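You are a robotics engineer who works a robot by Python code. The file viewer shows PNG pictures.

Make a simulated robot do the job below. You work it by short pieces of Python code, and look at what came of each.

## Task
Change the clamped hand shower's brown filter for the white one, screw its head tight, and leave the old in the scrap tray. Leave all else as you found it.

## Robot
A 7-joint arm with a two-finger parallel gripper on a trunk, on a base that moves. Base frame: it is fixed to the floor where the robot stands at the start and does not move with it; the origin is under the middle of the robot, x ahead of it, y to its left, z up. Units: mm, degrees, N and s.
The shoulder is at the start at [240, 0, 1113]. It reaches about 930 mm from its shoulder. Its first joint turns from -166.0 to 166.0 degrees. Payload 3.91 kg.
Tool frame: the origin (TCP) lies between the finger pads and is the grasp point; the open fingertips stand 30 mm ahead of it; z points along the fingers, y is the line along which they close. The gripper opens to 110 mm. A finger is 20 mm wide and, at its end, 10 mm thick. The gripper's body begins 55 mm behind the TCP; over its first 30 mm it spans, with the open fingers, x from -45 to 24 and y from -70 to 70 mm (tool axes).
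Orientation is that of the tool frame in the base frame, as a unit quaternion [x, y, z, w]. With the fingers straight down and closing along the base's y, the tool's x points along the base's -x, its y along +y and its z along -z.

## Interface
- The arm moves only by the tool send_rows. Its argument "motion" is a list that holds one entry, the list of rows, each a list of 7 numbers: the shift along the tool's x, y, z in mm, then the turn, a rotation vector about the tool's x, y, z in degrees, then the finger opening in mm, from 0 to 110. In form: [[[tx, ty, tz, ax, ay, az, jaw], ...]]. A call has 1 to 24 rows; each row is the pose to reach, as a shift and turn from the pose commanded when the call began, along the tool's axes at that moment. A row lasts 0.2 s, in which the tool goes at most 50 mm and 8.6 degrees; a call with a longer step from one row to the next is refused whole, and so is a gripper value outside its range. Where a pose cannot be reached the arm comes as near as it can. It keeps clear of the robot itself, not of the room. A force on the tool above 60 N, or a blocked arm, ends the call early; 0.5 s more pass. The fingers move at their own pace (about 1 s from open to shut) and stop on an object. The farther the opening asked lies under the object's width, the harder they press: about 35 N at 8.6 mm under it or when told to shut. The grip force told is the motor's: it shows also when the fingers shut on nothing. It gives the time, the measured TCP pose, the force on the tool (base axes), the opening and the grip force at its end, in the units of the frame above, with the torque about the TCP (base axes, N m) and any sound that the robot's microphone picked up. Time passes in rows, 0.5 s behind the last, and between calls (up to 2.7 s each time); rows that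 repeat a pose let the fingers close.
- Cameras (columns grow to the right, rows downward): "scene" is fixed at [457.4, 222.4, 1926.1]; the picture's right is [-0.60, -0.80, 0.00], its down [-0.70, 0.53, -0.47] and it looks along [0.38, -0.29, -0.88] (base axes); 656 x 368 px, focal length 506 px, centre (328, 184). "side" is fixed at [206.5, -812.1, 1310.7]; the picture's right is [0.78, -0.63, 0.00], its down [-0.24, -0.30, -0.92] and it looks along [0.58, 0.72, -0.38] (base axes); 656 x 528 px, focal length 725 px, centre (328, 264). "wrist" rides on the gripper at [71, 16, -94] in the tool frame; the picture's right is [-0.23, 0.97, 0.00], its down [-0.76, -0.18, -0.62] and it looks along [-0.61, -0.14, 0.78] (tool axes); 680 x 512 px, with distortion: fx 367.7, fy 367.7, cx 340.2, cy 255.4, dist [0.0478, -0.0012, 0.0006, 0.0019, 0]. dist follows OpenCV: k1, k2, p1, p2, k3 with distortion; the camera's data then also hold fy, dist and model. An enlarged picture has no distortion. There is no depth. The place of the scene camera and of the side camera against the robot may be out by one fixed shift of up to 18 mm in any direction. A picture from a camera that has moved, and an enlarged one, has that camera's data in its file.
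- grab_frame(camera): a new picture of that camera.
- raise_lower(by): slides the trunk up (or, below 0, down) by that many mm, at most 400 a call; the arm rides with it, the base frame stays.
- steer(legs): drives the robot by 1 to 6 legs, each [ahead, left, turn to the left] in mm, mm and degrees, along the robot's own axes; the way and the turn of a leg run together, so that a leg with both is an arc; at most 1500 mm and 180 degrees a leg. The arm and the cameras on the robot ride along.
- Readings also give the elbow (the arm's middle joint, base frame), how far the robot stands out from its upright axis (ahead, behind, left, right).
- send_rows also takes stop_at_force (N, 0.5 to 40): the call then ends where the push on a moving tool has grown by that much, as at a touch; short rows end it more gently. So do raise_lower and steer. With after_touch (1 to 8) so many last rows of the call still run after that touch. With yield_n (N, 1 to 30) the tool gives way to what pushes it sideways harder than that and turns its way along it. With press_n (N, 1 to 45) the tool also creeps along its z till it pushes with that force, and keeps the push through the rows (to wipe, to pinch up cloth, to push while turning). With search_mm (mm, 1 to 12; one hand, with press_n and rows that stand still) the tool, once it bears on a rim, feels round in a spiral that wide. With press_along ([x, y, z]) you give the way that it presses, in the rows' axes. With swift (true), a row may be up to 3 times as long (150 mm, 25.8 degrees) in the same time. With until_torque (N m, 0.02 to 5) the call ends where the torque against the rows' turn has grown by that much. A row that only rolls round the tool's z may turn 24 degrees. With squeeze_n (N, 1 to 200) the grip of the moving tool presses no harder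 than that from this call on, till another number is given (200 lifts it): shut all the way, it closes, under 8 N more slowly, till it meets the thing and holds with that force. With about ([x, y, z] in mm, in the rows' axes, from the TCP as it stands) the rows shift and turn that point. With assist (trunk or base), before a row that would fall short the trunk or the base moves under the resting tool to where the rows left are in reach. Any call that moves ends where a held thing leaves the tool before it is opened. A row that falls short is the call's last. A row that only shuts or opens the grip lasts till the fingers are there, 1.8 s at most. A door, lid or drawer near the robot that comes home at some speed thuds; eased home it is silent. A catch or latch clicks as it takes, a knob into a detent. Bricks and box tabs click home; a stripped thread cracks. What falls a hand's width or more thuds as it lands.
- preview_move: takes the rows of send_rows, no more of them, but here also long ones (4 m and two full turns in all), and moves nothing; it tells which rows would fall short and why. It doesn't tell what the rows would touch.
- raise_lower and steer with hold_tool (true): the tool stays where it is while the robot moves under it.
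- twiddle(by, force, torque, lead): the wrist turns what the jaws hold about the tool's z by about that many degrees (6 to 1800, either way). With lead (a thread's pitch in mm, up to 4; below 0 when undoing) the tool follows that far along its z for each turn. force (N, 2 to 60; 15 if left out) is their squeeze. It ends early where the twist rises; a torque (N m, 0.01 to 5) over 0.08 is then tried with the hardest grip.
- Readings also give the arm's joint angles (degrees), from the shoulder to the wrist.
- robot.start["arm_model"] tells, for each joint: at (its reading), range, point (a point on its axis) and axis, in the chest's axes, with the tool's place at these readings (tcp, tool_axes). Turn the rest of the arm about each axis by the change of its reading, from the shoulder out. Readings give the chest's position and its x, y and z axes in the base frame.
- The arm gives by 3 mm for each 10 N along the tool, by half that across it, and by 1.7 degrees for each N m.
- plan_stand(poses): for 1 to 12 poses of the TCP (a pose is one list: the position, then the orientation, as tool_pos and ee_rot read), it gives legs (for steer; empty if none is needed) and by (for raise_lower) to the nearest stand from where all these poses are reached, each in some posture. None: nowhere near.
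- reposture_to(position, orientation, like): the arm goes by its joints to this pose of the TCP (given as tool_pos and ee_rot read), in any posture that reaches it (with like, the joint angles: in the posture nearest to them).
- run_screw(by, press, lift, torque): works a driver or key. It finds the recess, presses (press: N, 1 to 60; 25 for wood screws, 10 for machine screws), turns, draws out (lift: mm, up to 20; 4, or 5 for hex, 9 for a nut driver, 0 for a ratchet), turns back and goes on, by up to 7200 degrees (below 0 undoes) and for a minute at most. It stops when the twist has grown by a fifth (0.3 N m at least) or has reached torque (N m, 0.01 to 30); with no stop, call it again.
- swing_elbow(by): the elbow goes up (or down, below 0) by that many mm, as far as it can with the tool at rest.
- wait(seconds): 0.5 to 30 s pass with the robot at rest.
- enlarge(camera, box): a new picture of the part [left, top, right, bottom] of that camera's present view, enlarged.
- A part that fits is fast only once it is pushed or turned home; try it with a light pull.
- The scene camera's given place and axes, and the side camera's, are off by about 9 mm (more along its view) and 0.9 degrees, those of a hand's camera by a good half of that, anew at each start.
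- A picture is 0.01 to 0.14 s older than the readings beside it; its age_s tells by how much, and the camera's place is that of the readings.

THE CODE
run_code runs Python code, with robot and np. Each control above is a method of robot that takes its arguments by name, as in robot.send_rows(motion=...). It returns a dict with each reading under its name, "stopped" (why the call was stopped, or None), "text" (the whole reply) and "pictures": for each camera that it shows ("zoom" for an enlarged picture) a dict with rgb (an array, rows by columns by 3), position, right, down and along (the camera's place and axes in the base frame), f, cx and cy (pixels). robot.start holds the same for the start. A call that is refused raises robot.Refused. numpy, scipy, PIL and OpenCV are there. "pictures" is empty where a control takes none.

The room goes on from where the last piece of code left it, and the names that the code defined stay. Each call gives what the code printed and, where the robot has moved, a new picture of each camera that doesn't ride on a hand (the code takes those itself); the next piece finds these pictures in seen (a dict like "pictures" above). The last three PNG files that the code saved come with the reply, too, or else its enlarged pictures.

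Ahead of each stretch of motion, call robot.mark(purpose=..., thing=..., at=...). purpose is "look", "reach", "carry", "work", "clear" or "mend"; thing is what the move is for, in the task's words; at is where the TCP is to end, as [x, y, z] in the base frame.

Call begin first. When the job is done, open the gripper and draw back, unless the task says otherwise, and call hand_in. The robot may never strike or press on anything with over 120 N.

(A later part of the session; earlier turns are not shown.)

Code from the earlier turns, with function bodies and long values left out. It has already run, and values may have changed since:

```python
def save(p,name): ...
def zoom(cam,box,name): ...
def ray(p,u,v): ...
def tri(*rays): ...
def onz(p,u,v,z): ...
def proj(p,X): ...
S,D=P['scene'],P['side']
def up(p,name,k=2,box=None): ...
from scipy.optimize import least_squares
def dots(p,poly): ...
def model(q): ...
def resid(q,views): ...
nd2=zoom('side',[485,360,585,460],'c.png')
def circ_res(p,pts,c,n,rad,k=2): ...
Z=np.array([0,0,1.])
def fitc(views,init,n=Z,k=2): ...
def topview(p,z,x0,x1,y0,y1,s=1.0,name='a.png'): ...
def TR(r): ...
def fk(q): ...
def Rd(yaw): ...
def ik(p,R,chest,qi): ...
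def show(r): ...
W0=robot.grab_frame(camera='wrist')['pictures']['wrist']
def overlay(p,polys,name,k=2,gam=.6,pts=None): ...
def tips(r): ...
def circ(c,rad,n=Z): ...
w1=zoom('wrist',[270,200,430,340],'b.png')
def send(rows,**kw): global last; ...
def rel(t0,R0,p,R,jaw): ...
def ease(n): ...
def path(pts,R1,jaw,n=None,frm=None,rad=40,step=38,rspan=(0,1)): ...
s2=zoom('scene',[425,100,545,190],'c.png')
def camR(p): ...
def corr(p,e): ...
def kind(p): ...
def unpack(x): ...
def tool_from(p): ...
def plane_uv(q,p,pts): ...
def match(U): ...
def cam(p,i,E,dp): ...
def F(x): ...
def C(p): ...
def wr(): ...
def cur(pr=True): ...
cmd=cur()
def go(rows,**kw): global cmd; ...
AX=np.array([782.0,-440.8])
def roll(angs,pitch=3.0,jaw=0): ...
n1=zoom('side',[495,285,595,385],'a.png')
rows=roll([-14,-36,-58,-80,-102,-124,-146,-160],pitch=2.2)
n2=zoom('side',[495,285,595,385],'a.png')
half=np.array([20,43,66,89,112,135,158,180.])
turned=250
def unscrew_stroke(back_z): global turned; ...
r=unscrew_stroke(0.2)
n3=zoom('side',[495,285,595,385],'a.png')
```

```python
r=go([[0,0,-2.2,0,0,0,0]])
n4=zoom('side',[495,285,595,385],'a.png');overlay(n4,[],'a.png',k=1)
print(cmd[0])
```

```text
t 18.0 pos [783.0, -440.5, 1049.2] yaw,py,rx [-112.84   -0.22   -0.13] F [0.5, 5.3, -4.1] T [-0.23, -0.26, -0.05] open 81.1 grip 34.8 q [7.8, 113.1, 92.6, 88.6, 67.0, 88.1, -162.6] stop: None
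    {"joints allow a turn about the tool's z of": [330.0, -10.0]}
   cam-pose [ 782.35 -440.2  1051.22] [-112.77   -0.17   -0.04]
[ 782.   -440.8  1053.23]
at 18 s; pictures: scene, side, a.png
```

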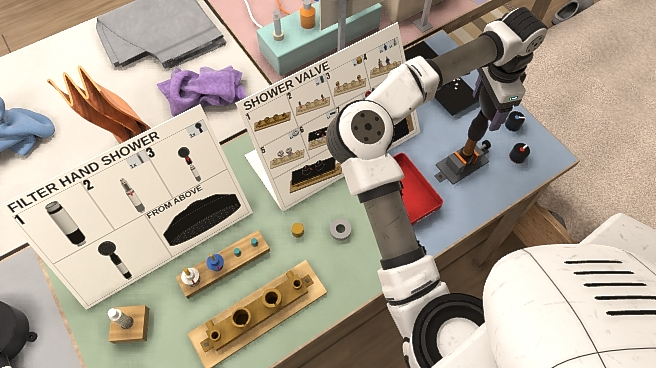

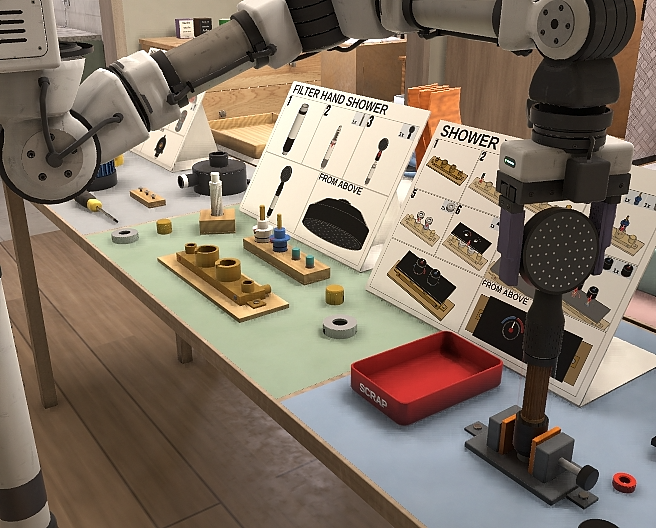

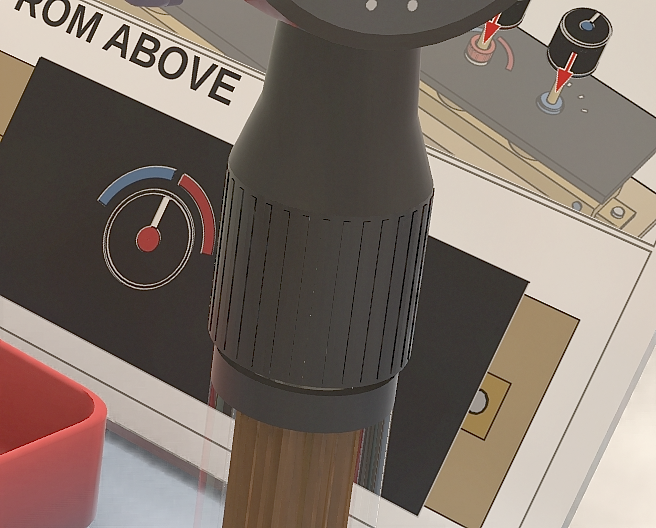

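```python
def unscrew_stroke(pull=3.3):
    global turned
    back_z=cmd[0][2]-(1046+turned/180)
    rows=[[0,0,0,0,0,0,95]]+[[0,0,back_z*min(1,a/90),0,0,a,95] for a in half]+[[0,0,back_z,0,0,180,0]]
    r=go(rows)
    if r['stopped'] or abs(r['opening']-81.1)>1: return r
    rows=[[0,0,-a/180*(1.0+pull),0,0,-a,0] for a in half]
    r=go(rows,until_torque=1.5);turned+=180
    return r
r=unscrew_stroke()
n5=zoom('side',[495,285,595,385],'a.png');overlay(n5,[],'a.png')
overlay(C(wr()),[],'b.png',k=1)
```

```text
t 22.3 pos [782.2, -442.6, 1046.9] yaw,py,rx [66.74 -0.13 -0.19] F [3.1, -1.8, 1.3] T [-0.12, -0.16, -0.02] open 81.2 grip 34.6 q [8.8, 101.0, 80.6, 88.5, 79.3, 99.4, 14.2] stop: None
    {"joints allow a turn about the tool's z of": [150.0, -190.0]}
   cam-pose [ 780.61 -441.12 1047.79] [66.87 -0.19 -0.05]
t 24.4 pos [782.8, -441.0, 1048.1] yaw,py,rx [-113.57    0.22    0.13] F [1.5, 4.0, -6.1] T [-0.02, -0.03, -0.05] open 81.2 grip 35.1 q [7.9, 113.0, 92.7, 88.5, 66.7, 88.1, -161.7] stop: None
    {"joints allow a turn about the tool's z of": [330.0, -10.0]}
   cam-pose [ 781.71 -440.32 1048.43] [-113.67    0.15    0.08]
at 24 s; pictures: scene, side, a.png, b.png
```

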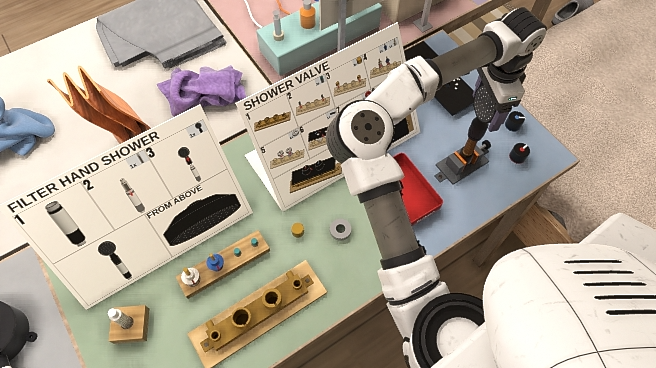

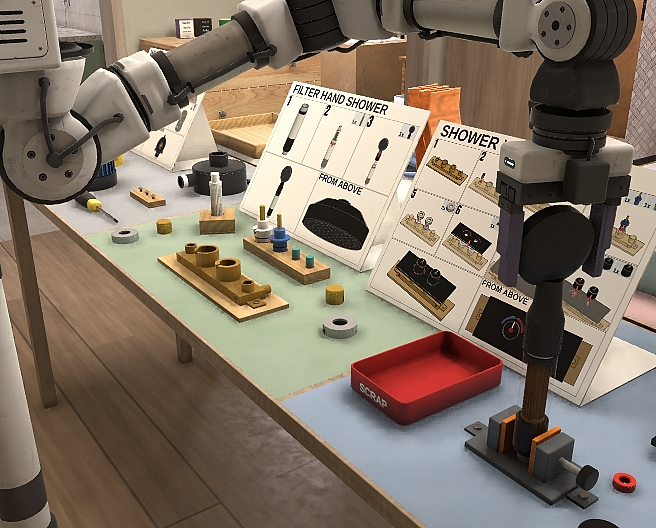

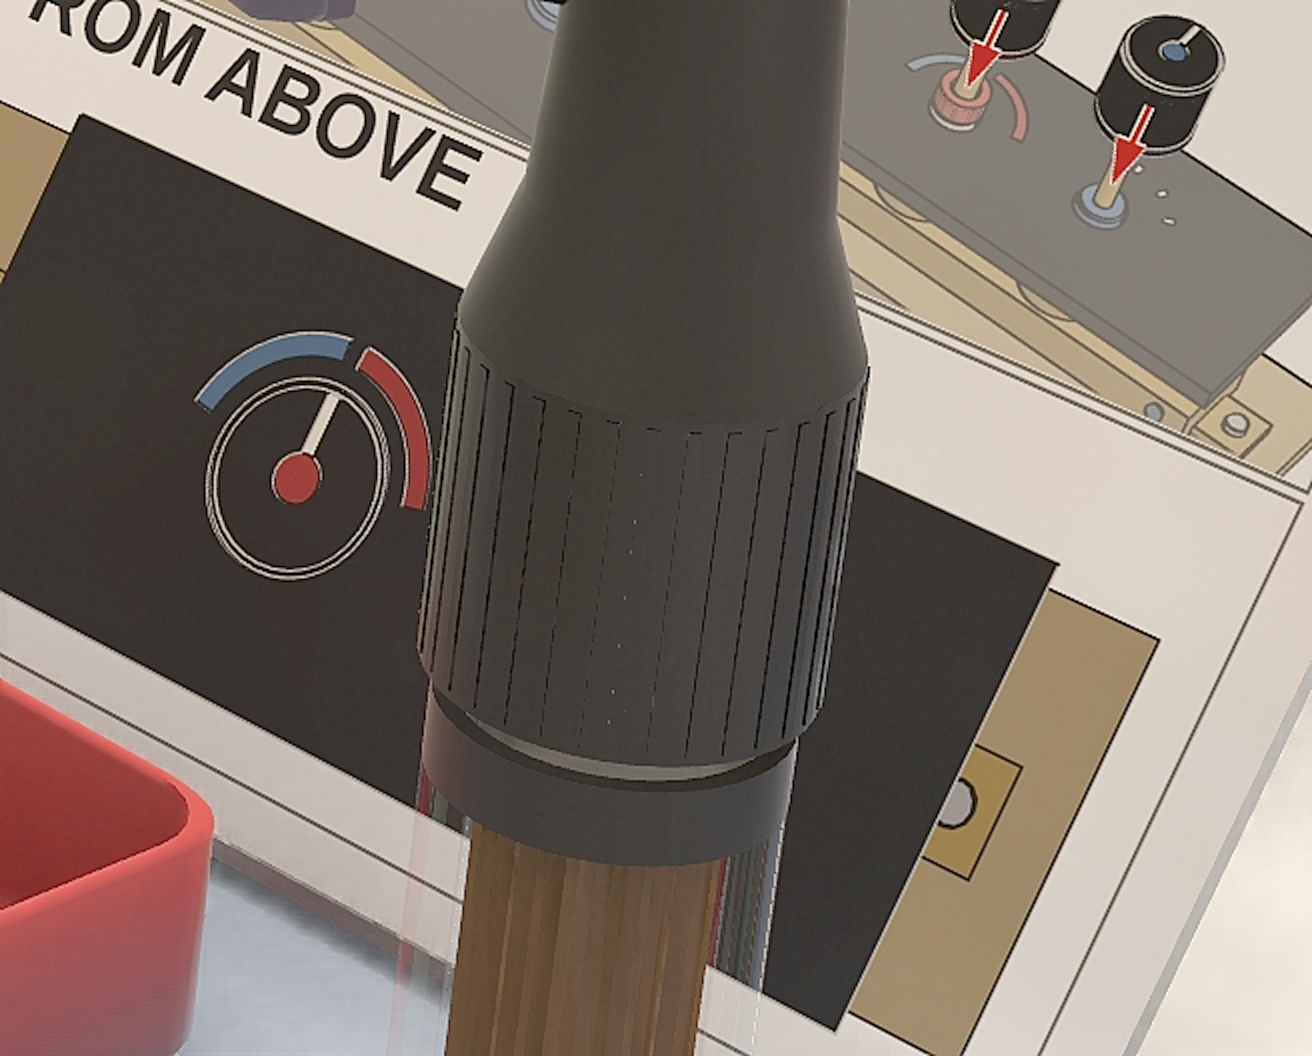

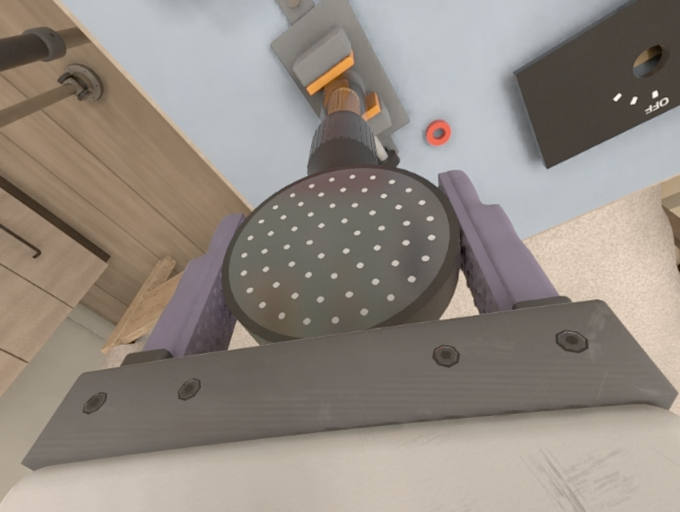

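```python
r=unscrew_stroke()
n6=zoom('side',[495,285,595,385],'a.png');overlay(n6,[],'a.png')
overlay(C(wr()),[],'b.png',k=1);print(turned,cmd[0])
```

```text
t 28.5 pos [783.6, -441.4, 1048.5] yaw,py,rx [66.74  0.16  0.03] F [1.9, -2.2, 0.4] T [-0.01, 0.02, 0.01] open 81.1 grip 35.1 q [8.8, 100.7, 80.4, 88.4, 79.3, 99.7, 14.3] stop: None
    {"joints allow a turn about the tool's z of": [150.0, -190.0]}
   cam-pose [ 781.   -441.76 1048.77] [66.66  0.06  0.02]
t 30.6 pos [782.9, -440.9, 1049.0] yaw,py,rx [-113.57   -0.06   -0.1 ] F [2.6, 3.5, -3.5] T [-0.08, 0.0, -0.04] open 81.1 grip 35.2 q [7.8, 112.9, 92.5, 88.7, 67.2, 88.2, -162.1] stop: None
    {"joints allow a turn about the tool's z of": [330.0, -10.0]}
   cam-pose [ 781.85 -440.5  1050.03] [-113.45   -0.1    -0.11]
790 [ 782.   -440.8  1053.69]
at 31 s; pictures: scene, side, a.png, b.png
```

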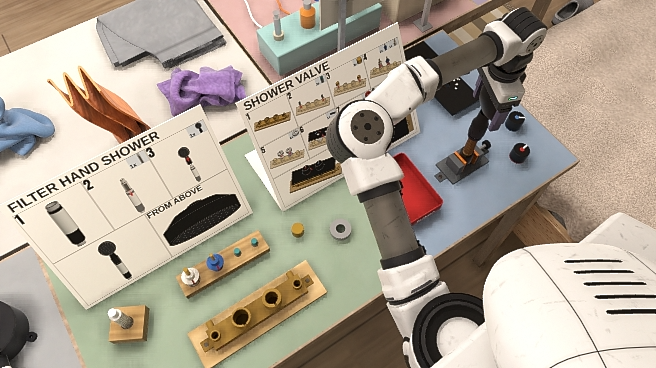

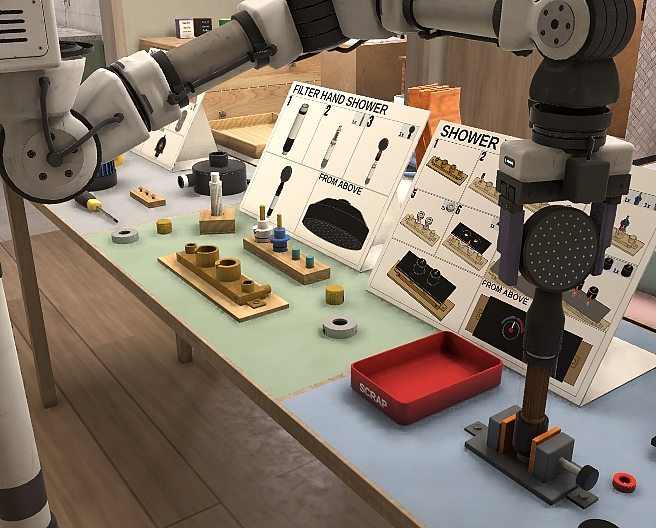

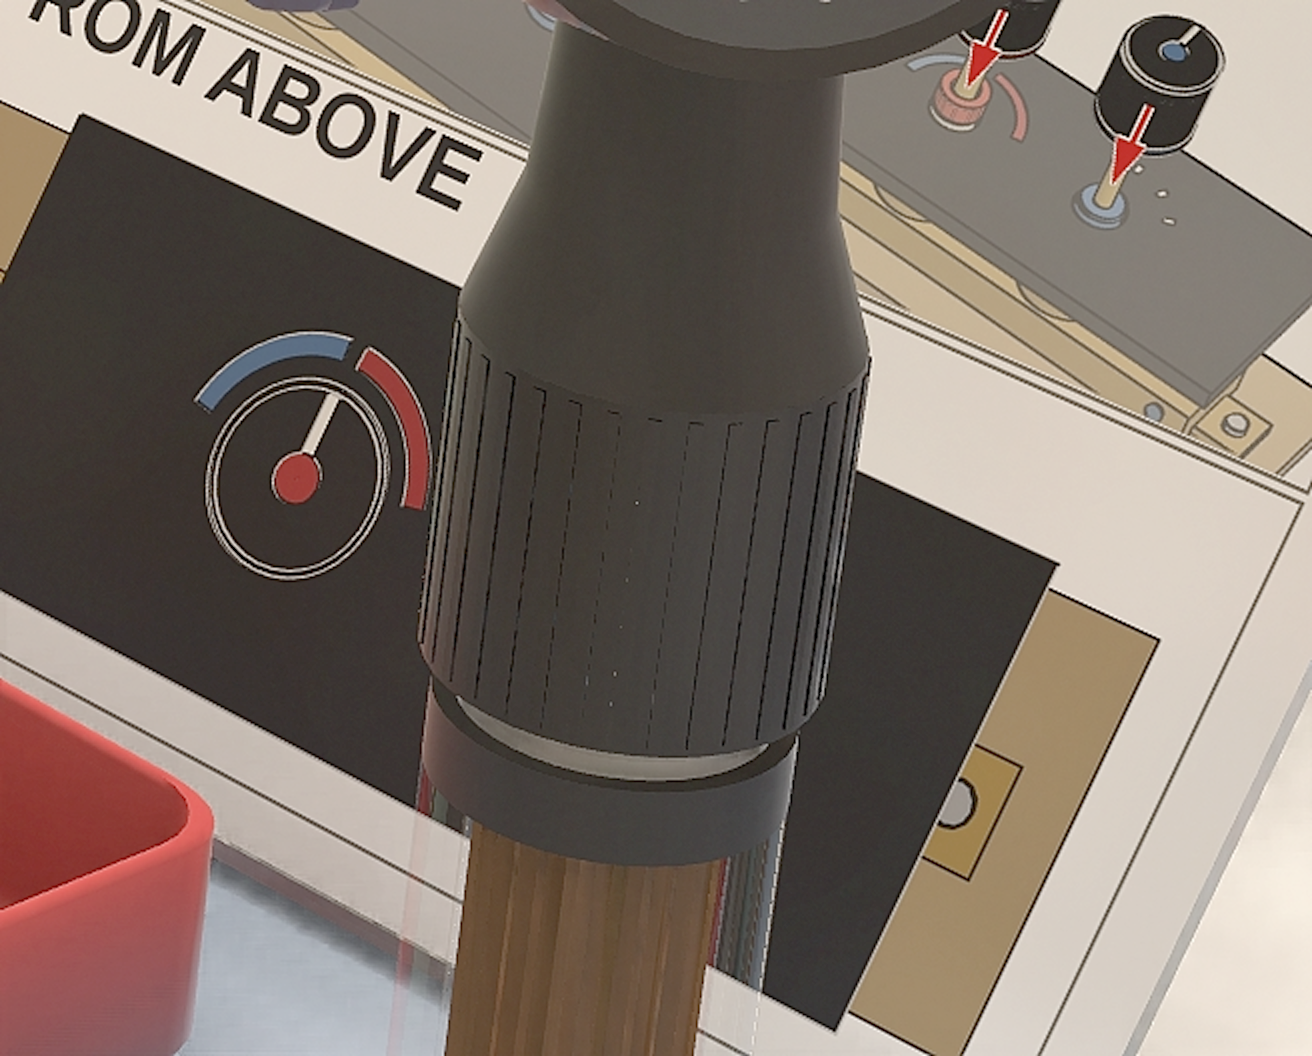

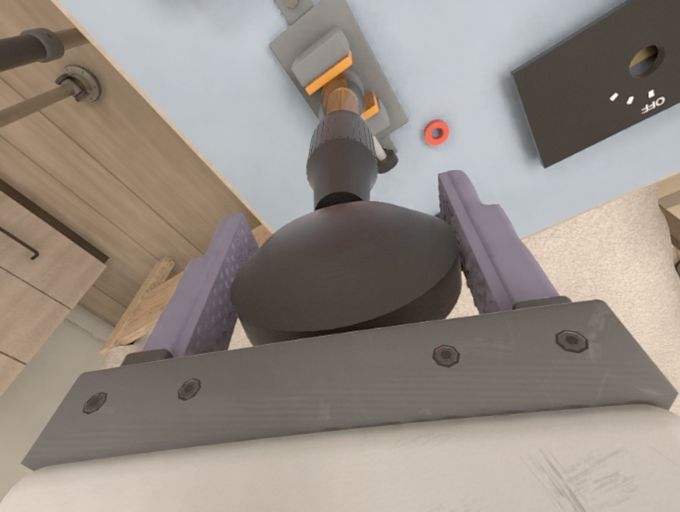

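```python
r=unscrew_stroke(3.8)
n7=zoom('side',[495,285,595,385],'a.png');overlay(n7,[],'a.png')
overlay(C(wr()),[],'b.png',k=1);print(turned,cmd[0])
```

```text
t 34.7 pos [782.2, -443.7, 1050.0] yaw,py,rx [66.9  -0.06 -0.1 ] F [3.2, -3.7, 0.1] T [0.01, 0.03, -0.01] open 81.1 grip 34.8 q [8.9, 100.9, 80.2, 88.3, 79.4, 99.9, 14.1] stop: None
    {"joints allow a turn about the tool's z of": [150.0, -190.0]}
   cam-pose [ 782.02 -441.33 1049.18] [66.83 -0.12 -0.1 ]
t 36.8 pos [782.9, -440.0, 1050.2] yaw,py,rx [-113.41    0.     -0.  ] F [3.1, 5.0, -8.1] T [-0.14, 0.01, -0.02] open 81.1 grip 34.8 q [7.8, 112.9, 92.2, 88.5, 67.0, 88.6, -162.0] stop: None
    {"joints allow a turn about the tool's z of": [330.0, -10.0]}
   cam-pose [ 781.42 -440.57 1051.69] [-113.41    0.06    0.05]
970 [ 782.   -440.8  1055.19]
at 37 s; pictures: scene, side, a.png, b.png
```

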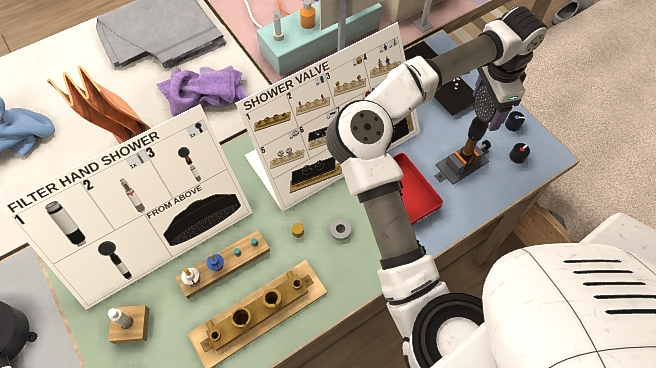

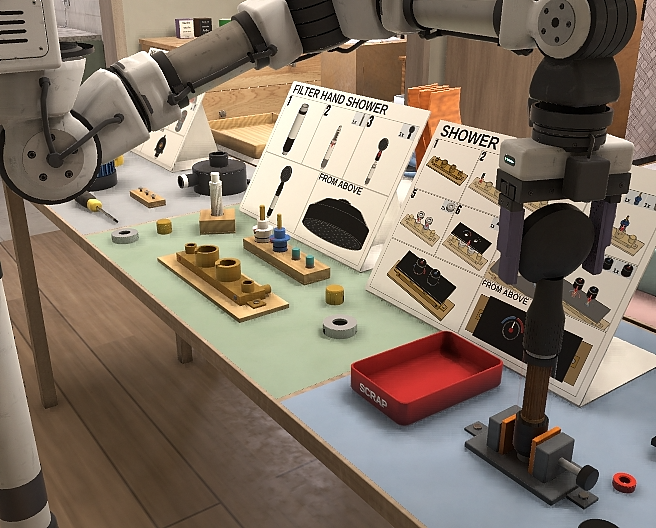

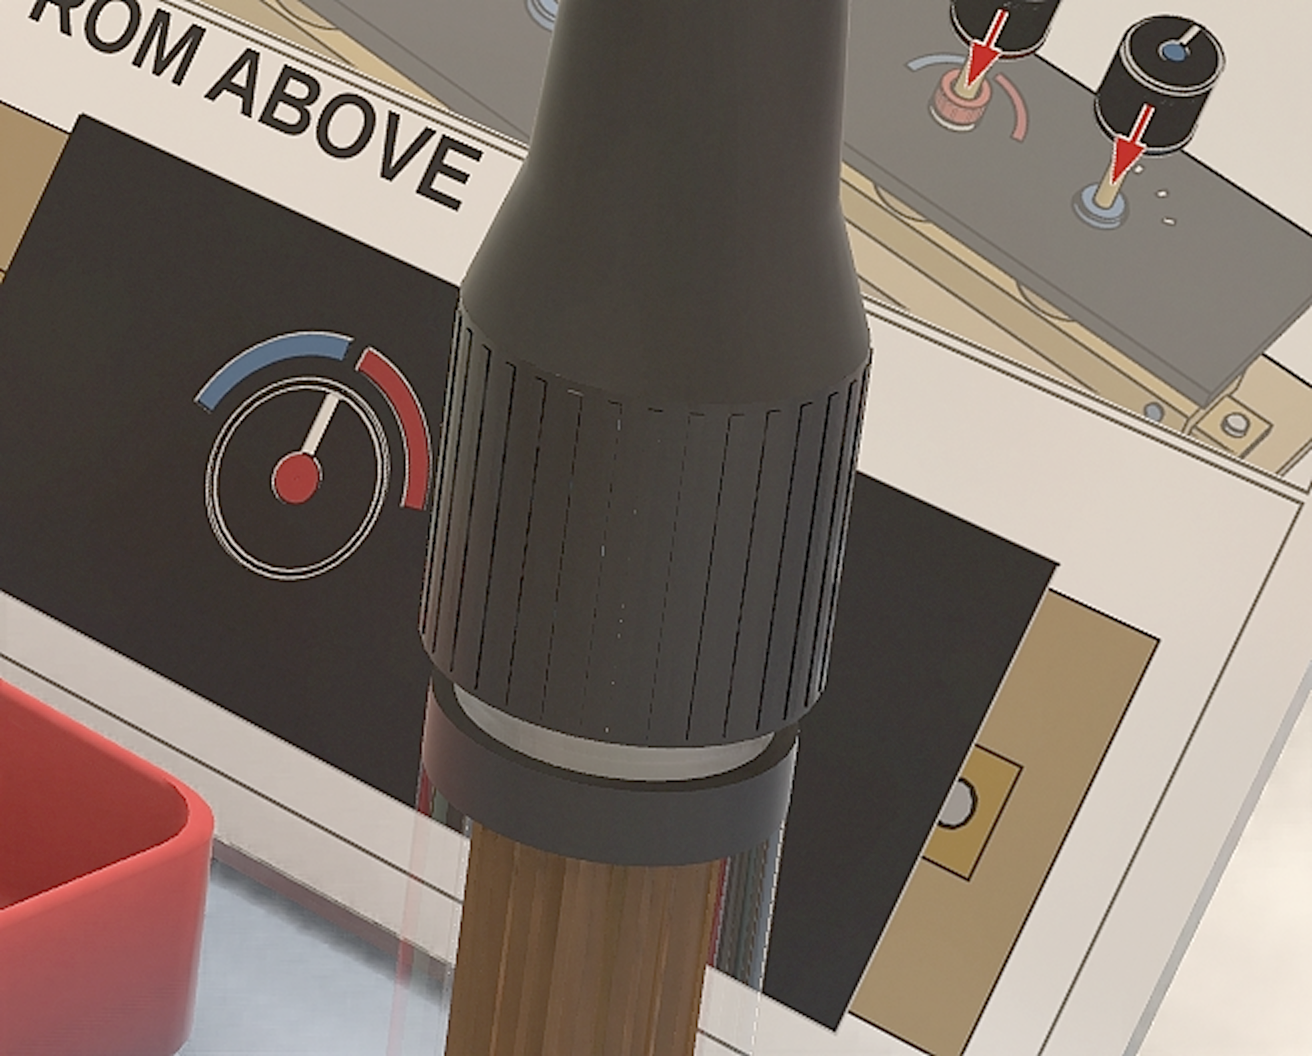

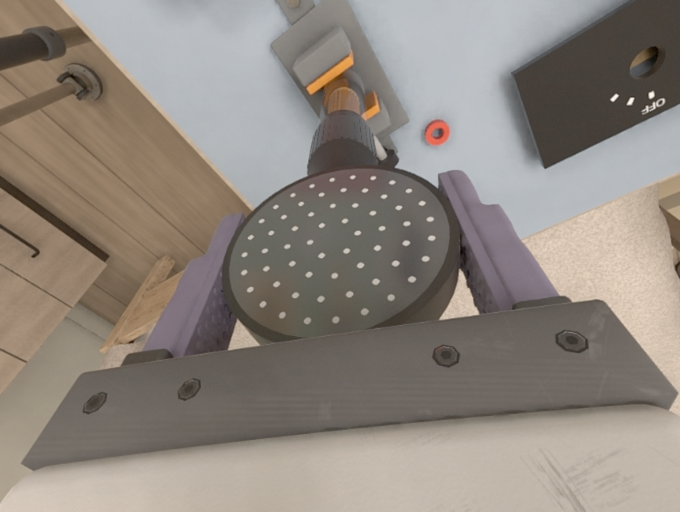

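```python
r=unscrew_stroke(3.2)
n8=zoom('side',[495,285,595,385],'a.png');overlay(n8,[],'a.png')
overlay(C(wr()),[],'b.png',k=1);print(turned,cmd[0])
```

```text
t 40.9 pos [782.3, -442.5, 1049.1] yaw,py,rx [67.   -0.22 -0.13] F [1.8, -1.6, -0.5] T [-0.01, -0.01, 0.01] open 81.1 grip 35.1 q [8.8, 101.0, 80.1, 88.4, 79.4, 100.0, 14.1] stop: None
    {"joints allow a turn about the tool's z of": [150.0, -190.0]}
   cam-pose [ 782.56 -441.   1051.82] [66.89 -0.23 -0.05]
t 42.9 pos [780.8, -442.0, 1054.8] yaw,py,rx [-113.     -0.16   -0.03] F [-0.7, 0.0, -0.3] T [0.03, -0.09, -0.01] open 81.1 grip 35.0 q [8.0, 113.0, 91.9, 88.2, 67.0, 89.0, -162.4] stop: None
    {"joints allow a turn about the tool's z of": [330.0, -10.0]}
   cam-pose [ 780.09 -441.82 1054.59] [-113.15   -0.07   -0.04]
1150 [ 782.   -440.8  1055.59]
at 43 s; pictures: scene, side, a.png, b.png
```

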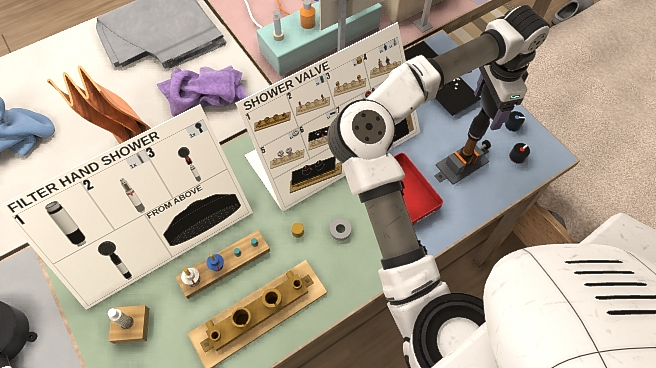

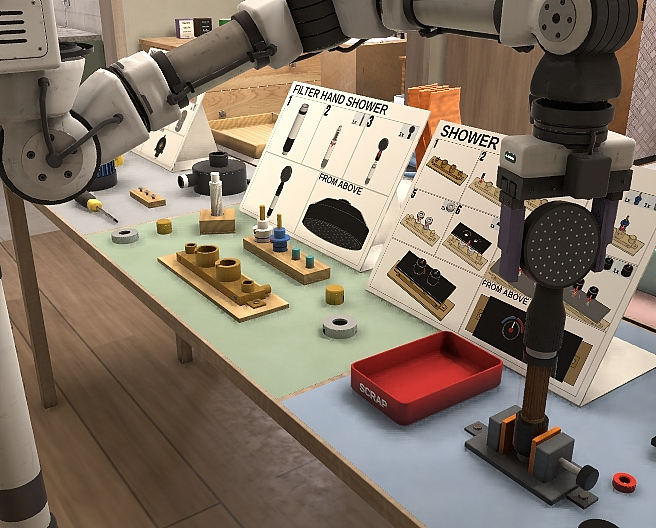

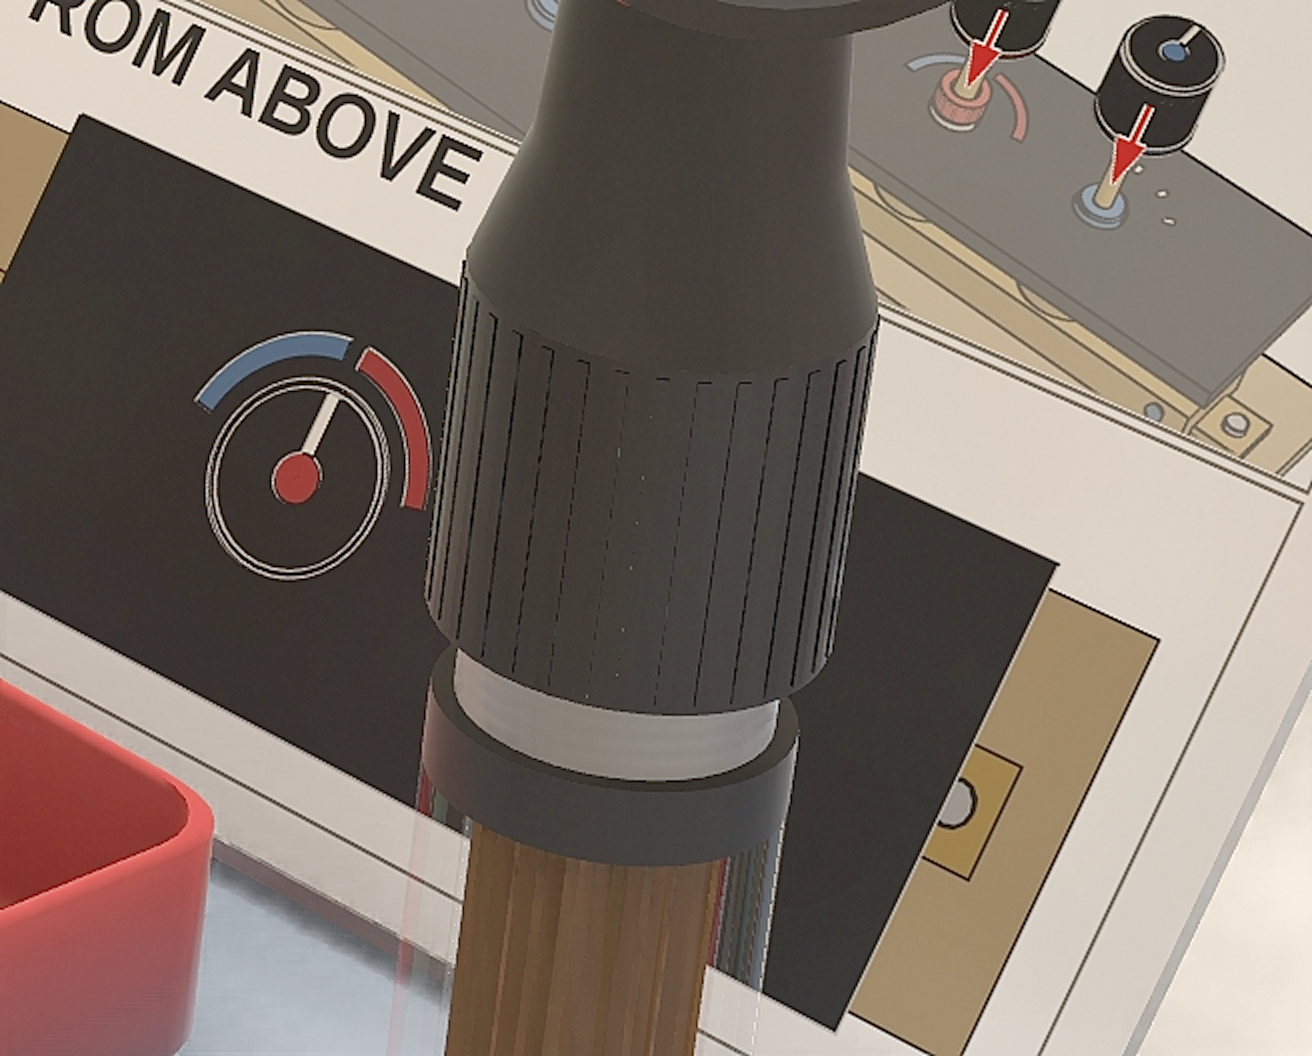

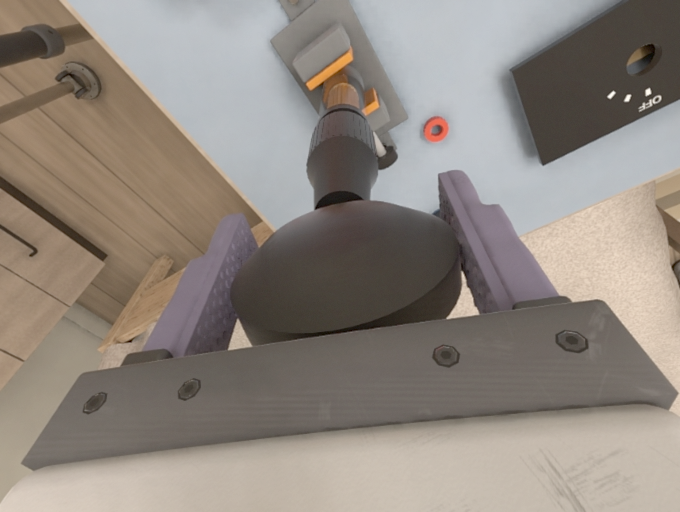

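```python
robot.mark(purpose='carry',thing="hand shower's head",at=[685,-435,908])
r=go([[0,0,-z,0,0,0,0] for z in (4,12,25,40,50)])
n9=zoom('side',[495,285,595,385],'a.png');overlay(n9,[],'a.png')
print('table',tri(ray(C(S),422.7,133),ray(C(nd2),1135/2,508/2)))
print('table',tri(ray(C(s2),290/2,676/2),ray(C(w1),1103/2,191/2)))
print('table corner',tri(ray(C(S),580,160),ray(C(W0),236/2,326/2)))
topview(C(S),802,560,960,-720,-120,2,'b.png')
```

```text
t 45.1 pos [782.5, -441.9, 1103.7] yaw,py,rx [-113.41    0.03   -0.16] F [0.4, 0.2, -0.8] T [-0.01, 0.02, 0.01] open 81.1 grip 34.9 q [8.6, 116.3, 89.1, 84.1, 63.8, 93.3, -160.3] stop: None
    {"joints allow a turn about the tool's z of": [330.0, -10.0]}
   cam-pose [ 782.53 -442.4  1105.03] [-113.43    0.04   -0.1 ]
table (array([ 911.07, -421.15,  806.86]), [np.float64(0.7105524315530947), np.float64(0.7105524315530707)])
table (array([ 774.64, -358.97,  801.55]), [np.float64(0.06823030691390816), np.float64(0.06823030691372785)])
table corner (array([ 608.26, -683.26,  809.91]), [np.float64(0.7945295008173128), np.float64(0.7945295008173497)])
at 45 s; pictures: scene, side, a.png, b.png
```

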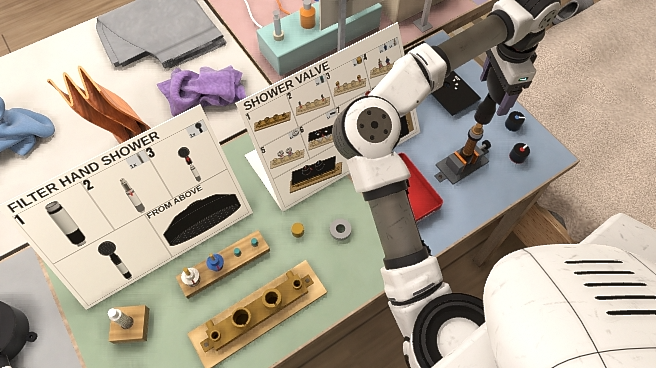

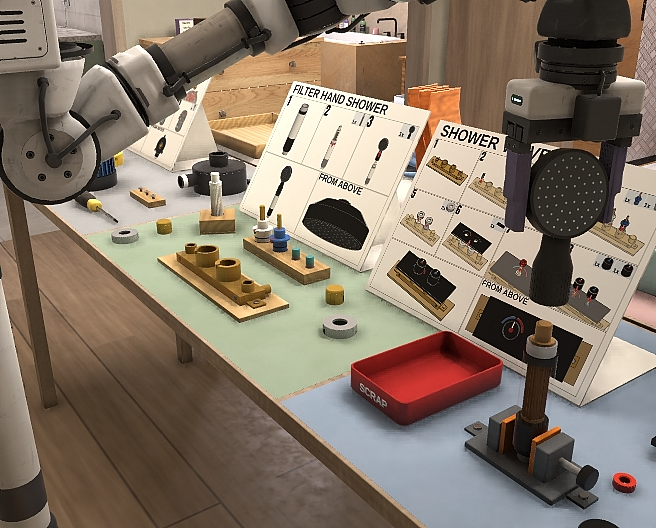

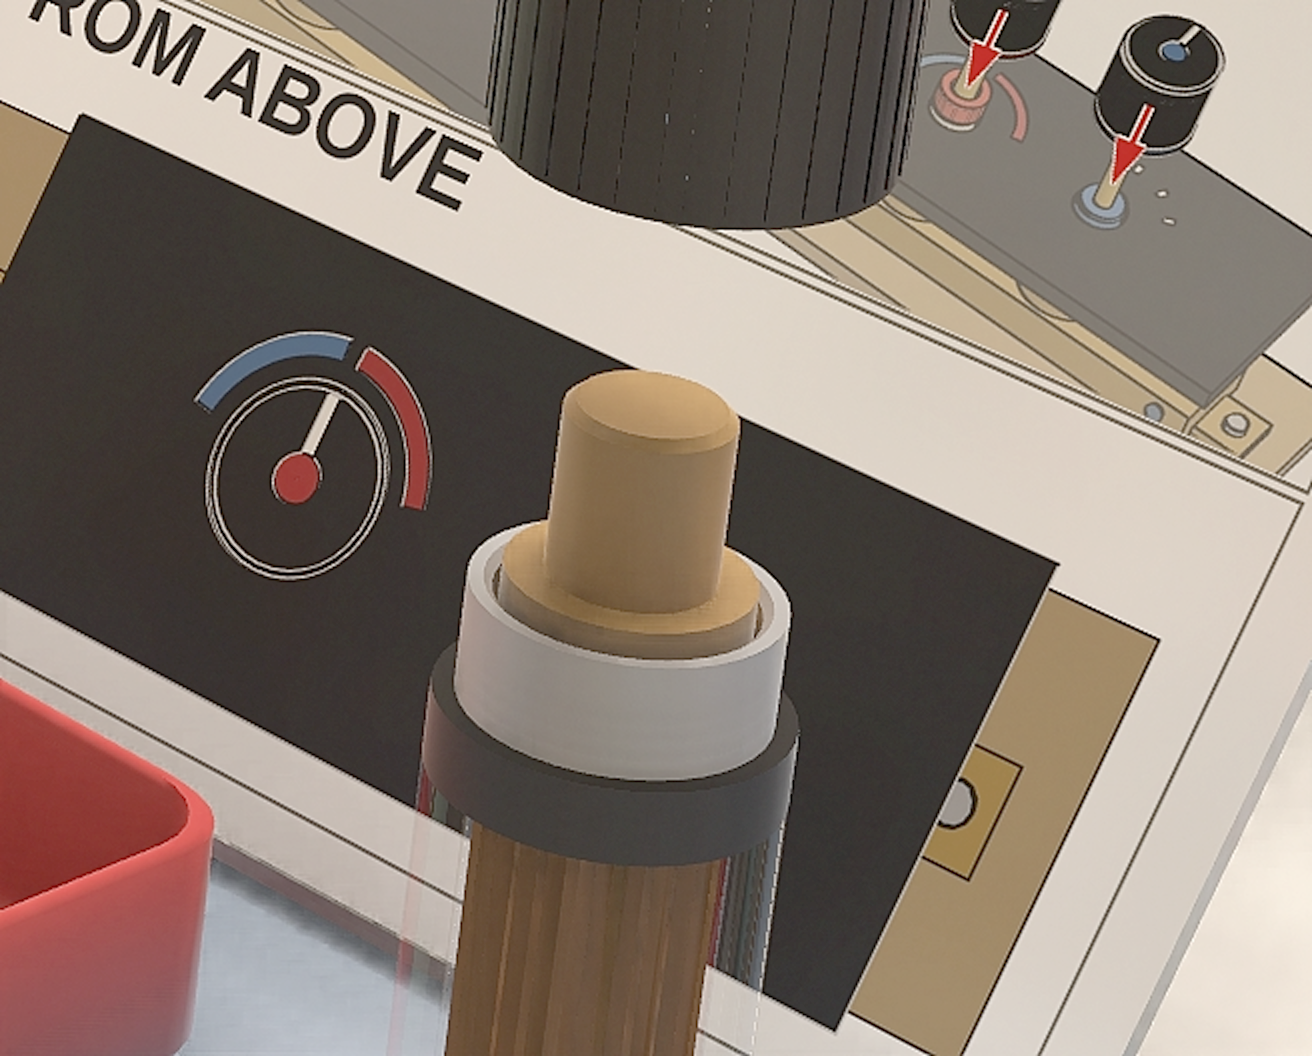

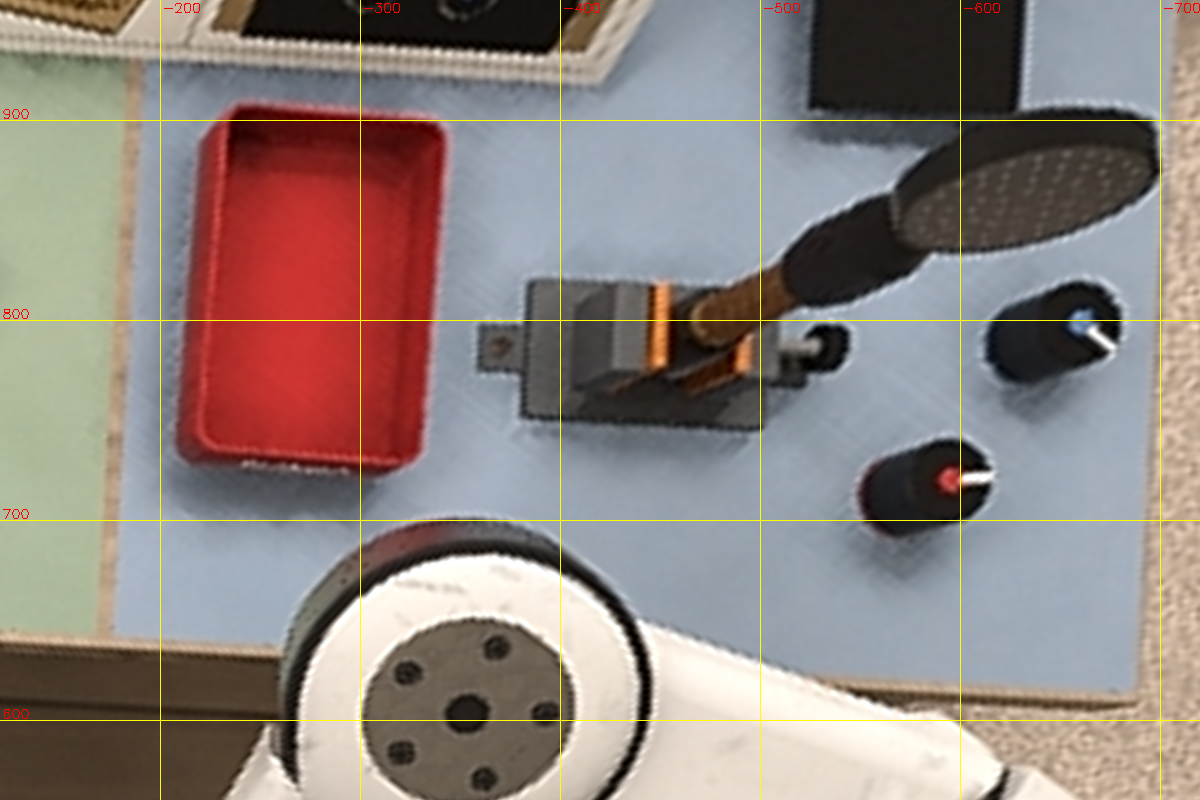

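```python
HP=np.array([693.,-400.]);HY=195
robot.mark(purpose='carry',thing="hand shower's head",at=[693,-400,908])
rows=path([[*HP,1108],[*HP,918]],Rd(HY),0,frm=cmd,rad=45,step=42,rspan=(0,.7))
print(robot.preview_move(motion=[[list(x) for x in rows]])['text'])
r=go(rows)
if not r['stopped']:
    r=go([[0,0,z,0,0,0,0] for z in np.r_[2.5,np.arange(4.5,20,1.5)]],stop_at_force=3)
    print(r['text'])
n10=zoom('side',[400,300,560,510],'a.png');overlay(C(n10),[circ([*HP,802],18.5)],'a.png')
overlay(C(wr()),[],'b.png',k=1)
```

```text
every row is in reach
t 48.1 pos [692.2, -400.9, 915.9] yaw,py,rx [-164.83    0.13    0.1 ] F [0.1, 0.5, -1.4] T [-0.03, 0.01, -0.01] open 81.1 grip 34.9 q [4.6, 97.7, 94.1, 111.1, 84.1, 83.5, -130.2] stop: None
    {"joints allow a turn about the tool's z of": [300.0, -40.0]}
   cam-pose [ 692.29 -401.83  917.89] [-164.8     0.15   -0.01]
t 50.3 pos [693.5, -401.9, 906.1] yaw,py,rx [-164.83    0.13    0.1 ] F [-1.0, -0.3, 1.2] T [0.01, 0.02, 0.01] open 81.1 grip 35.1 q [4.7, 97.1, 95.1, 111.1, 85.0, 82.7, -130.3] stop: stopped in row 8: the force on the tool changed by as much as was asked; the commanded pose now lies on the row's line, as far along as the tool got
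    {"joints allow a turn about the tool's z of": [300.0, -40.0], 'stopped in row 8': "the force on the tool changed by as much as was asked; the commanded pose now lies on the row's line, as far along as the tool got"}
   cam-pose [ 692.16 -401.02  907.33] [-164.81    0.11    0.05]
time: 50.3
tool_pos: [693.5, -401.9, 906.1]
ee_rot: [0.991, 0.132, -0.001, -0.001]
ft_force: [-1.0, -0.3, 1.2]
torque: [0.01, 0.02, 0.01]
opening: 81.1
grasp_force: 35.1
joint angles: [4.7, 97.1, 95.1, 111.1, 85.0, 82.7, -130.3]
elbow: [814.1, -64.7, 1153.9]
joints allow a turn about the tool's z of: [300.0, -40.0]
trunk travel left (down, up): [-628.0, 54.0]
robot x, y, heading: [222.5, -0.9, -0.0]
stands out: [661.0, 340.0, 340.0, 463.0]
chest position: [361.3, 1.5, 1112.6]
chest axes: [[1.0, 0.0014, 0.0], [-0.0014, 1.0, 0.0], [0.0, 0.0, 1.0]]
stopped in row 8: the force on the tool changed by as much as was asked; the commanded pose now lies on the row's line, as far along as the tool got
at 50 s; pictures: scene, side, a.png, b.png
```

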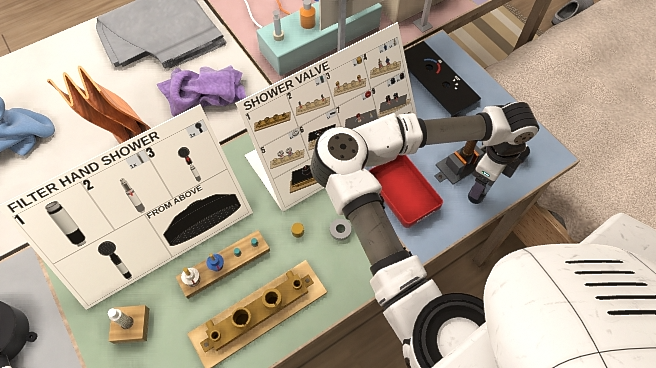

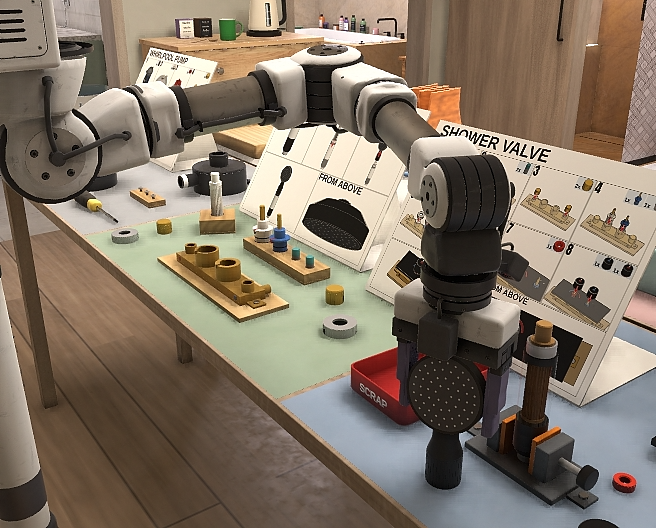

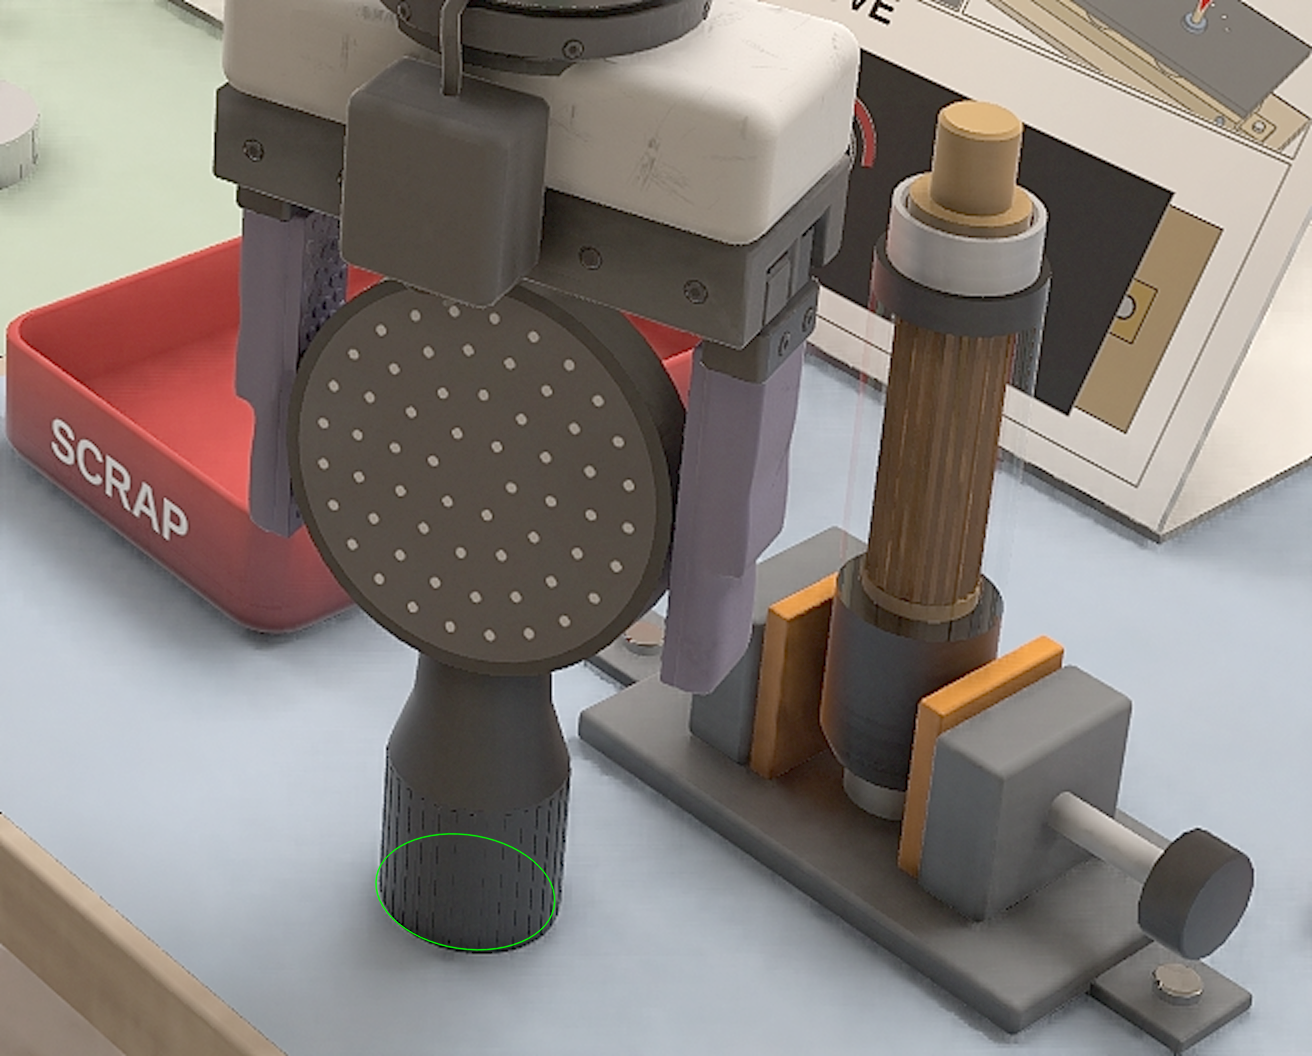

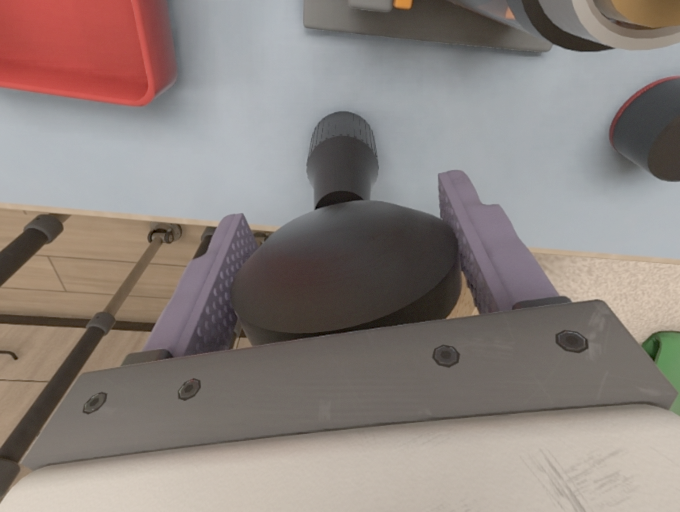

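```python
def fitz(p,pts,xy,init,k=2):
    r=least_squares(lambda q:circ_res(C(p),pts,np.array([*xy,q[0]]),Z,q[1],k),init);return r.x,round(np.std(r.fun),2)
print('stub top',fitz(n9,[(573,398),(590,376),(630,369),(690,379),(727,405),(715,430),(670,439),(610,427)],AX,[974,8]))
print('shoulder',fitz(n9,[(502,565),(515,538),(530,606),(590,628),(650,634),(720,624),(758,592),(740,556)],AX,[956,12]))
print('neck top',fitz(n9,[(466,580),(485,540),(500,630),(560,657),(640,668),(720,662),(780,630),(785,590)],AX,[953,15]))
head_pose=cmd
robot.mark(purpose='clear',thing="hand shower's head",at=[692,-401,1000])
r=go([[0,0,0,0,0,0,102]])
robot.mark(purpose='reach',thing="brown filter",at=[782,-440.8,988])
rows=path([[*cmd[0][:2],1030],[782.5,-440,1022]],Rd(HY),102,frm=cmd,rad=35,step=36)
for x in rows:
    if x[2]<-90: x[6]=45
r=go(rows)
n11=zoom('side',[400,280,600,510],'a.png');overlay(C(n11),[circ([*HP,802],18.5)],'a.png')
w11=zoom('wrist',[260,110,420,270],'b.png');overlay(C(w11),[circ([*AX,973],7.2),circ([*AX,952],15)],'b.png')
```

```text
stub top (array([971.21,   7.1 ]), np.float64(0.1))
shoulder (array([952.93,  11.86]), np.float64(0.43))
neck top (array([950.98,  14.99]), np.float64(0.54))
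t 50.9 pos [693.5, -401.9, 906.0] yaw,py,rx [-164.83    0.13    0.1 ] F [-0.4, 0.7, 0.4] T [-0.01, 0.03, 0.01] open 101.9 grip 0.2 q [4.7, 97.1, 95.1, 111.1, 85.0, 82.7, -130.3] stop: None
    {'mean force': [0.09, -0.31, -0.21], "joints allow a turn about the tool's z of": [300.0, -40.0]}
   cam-pose [ 692.16 -401.01  907.23] [-164.81    0.11    0.06]
t 53.0 pos [783.4, -438.5, 1021.2] yaw,py,rx [-165.41    0.24    0.08] F [0.0, 0.0, 0.3] T [0.01, -0.01, -0.02] open 44.8 grip 0.1 q [7.5, 103.9, 87.3, 90.1, 75.7, 92.6, -112.7] stop: None
    {"joints allow a turn about the tool's z of": [280.0, -60.0]}
   cam-pose [ 782.   -438.91 1021.65] [-165.4     0.19   -0.03]
at 53 s; pictures: scene, side, a.png, b.png
```

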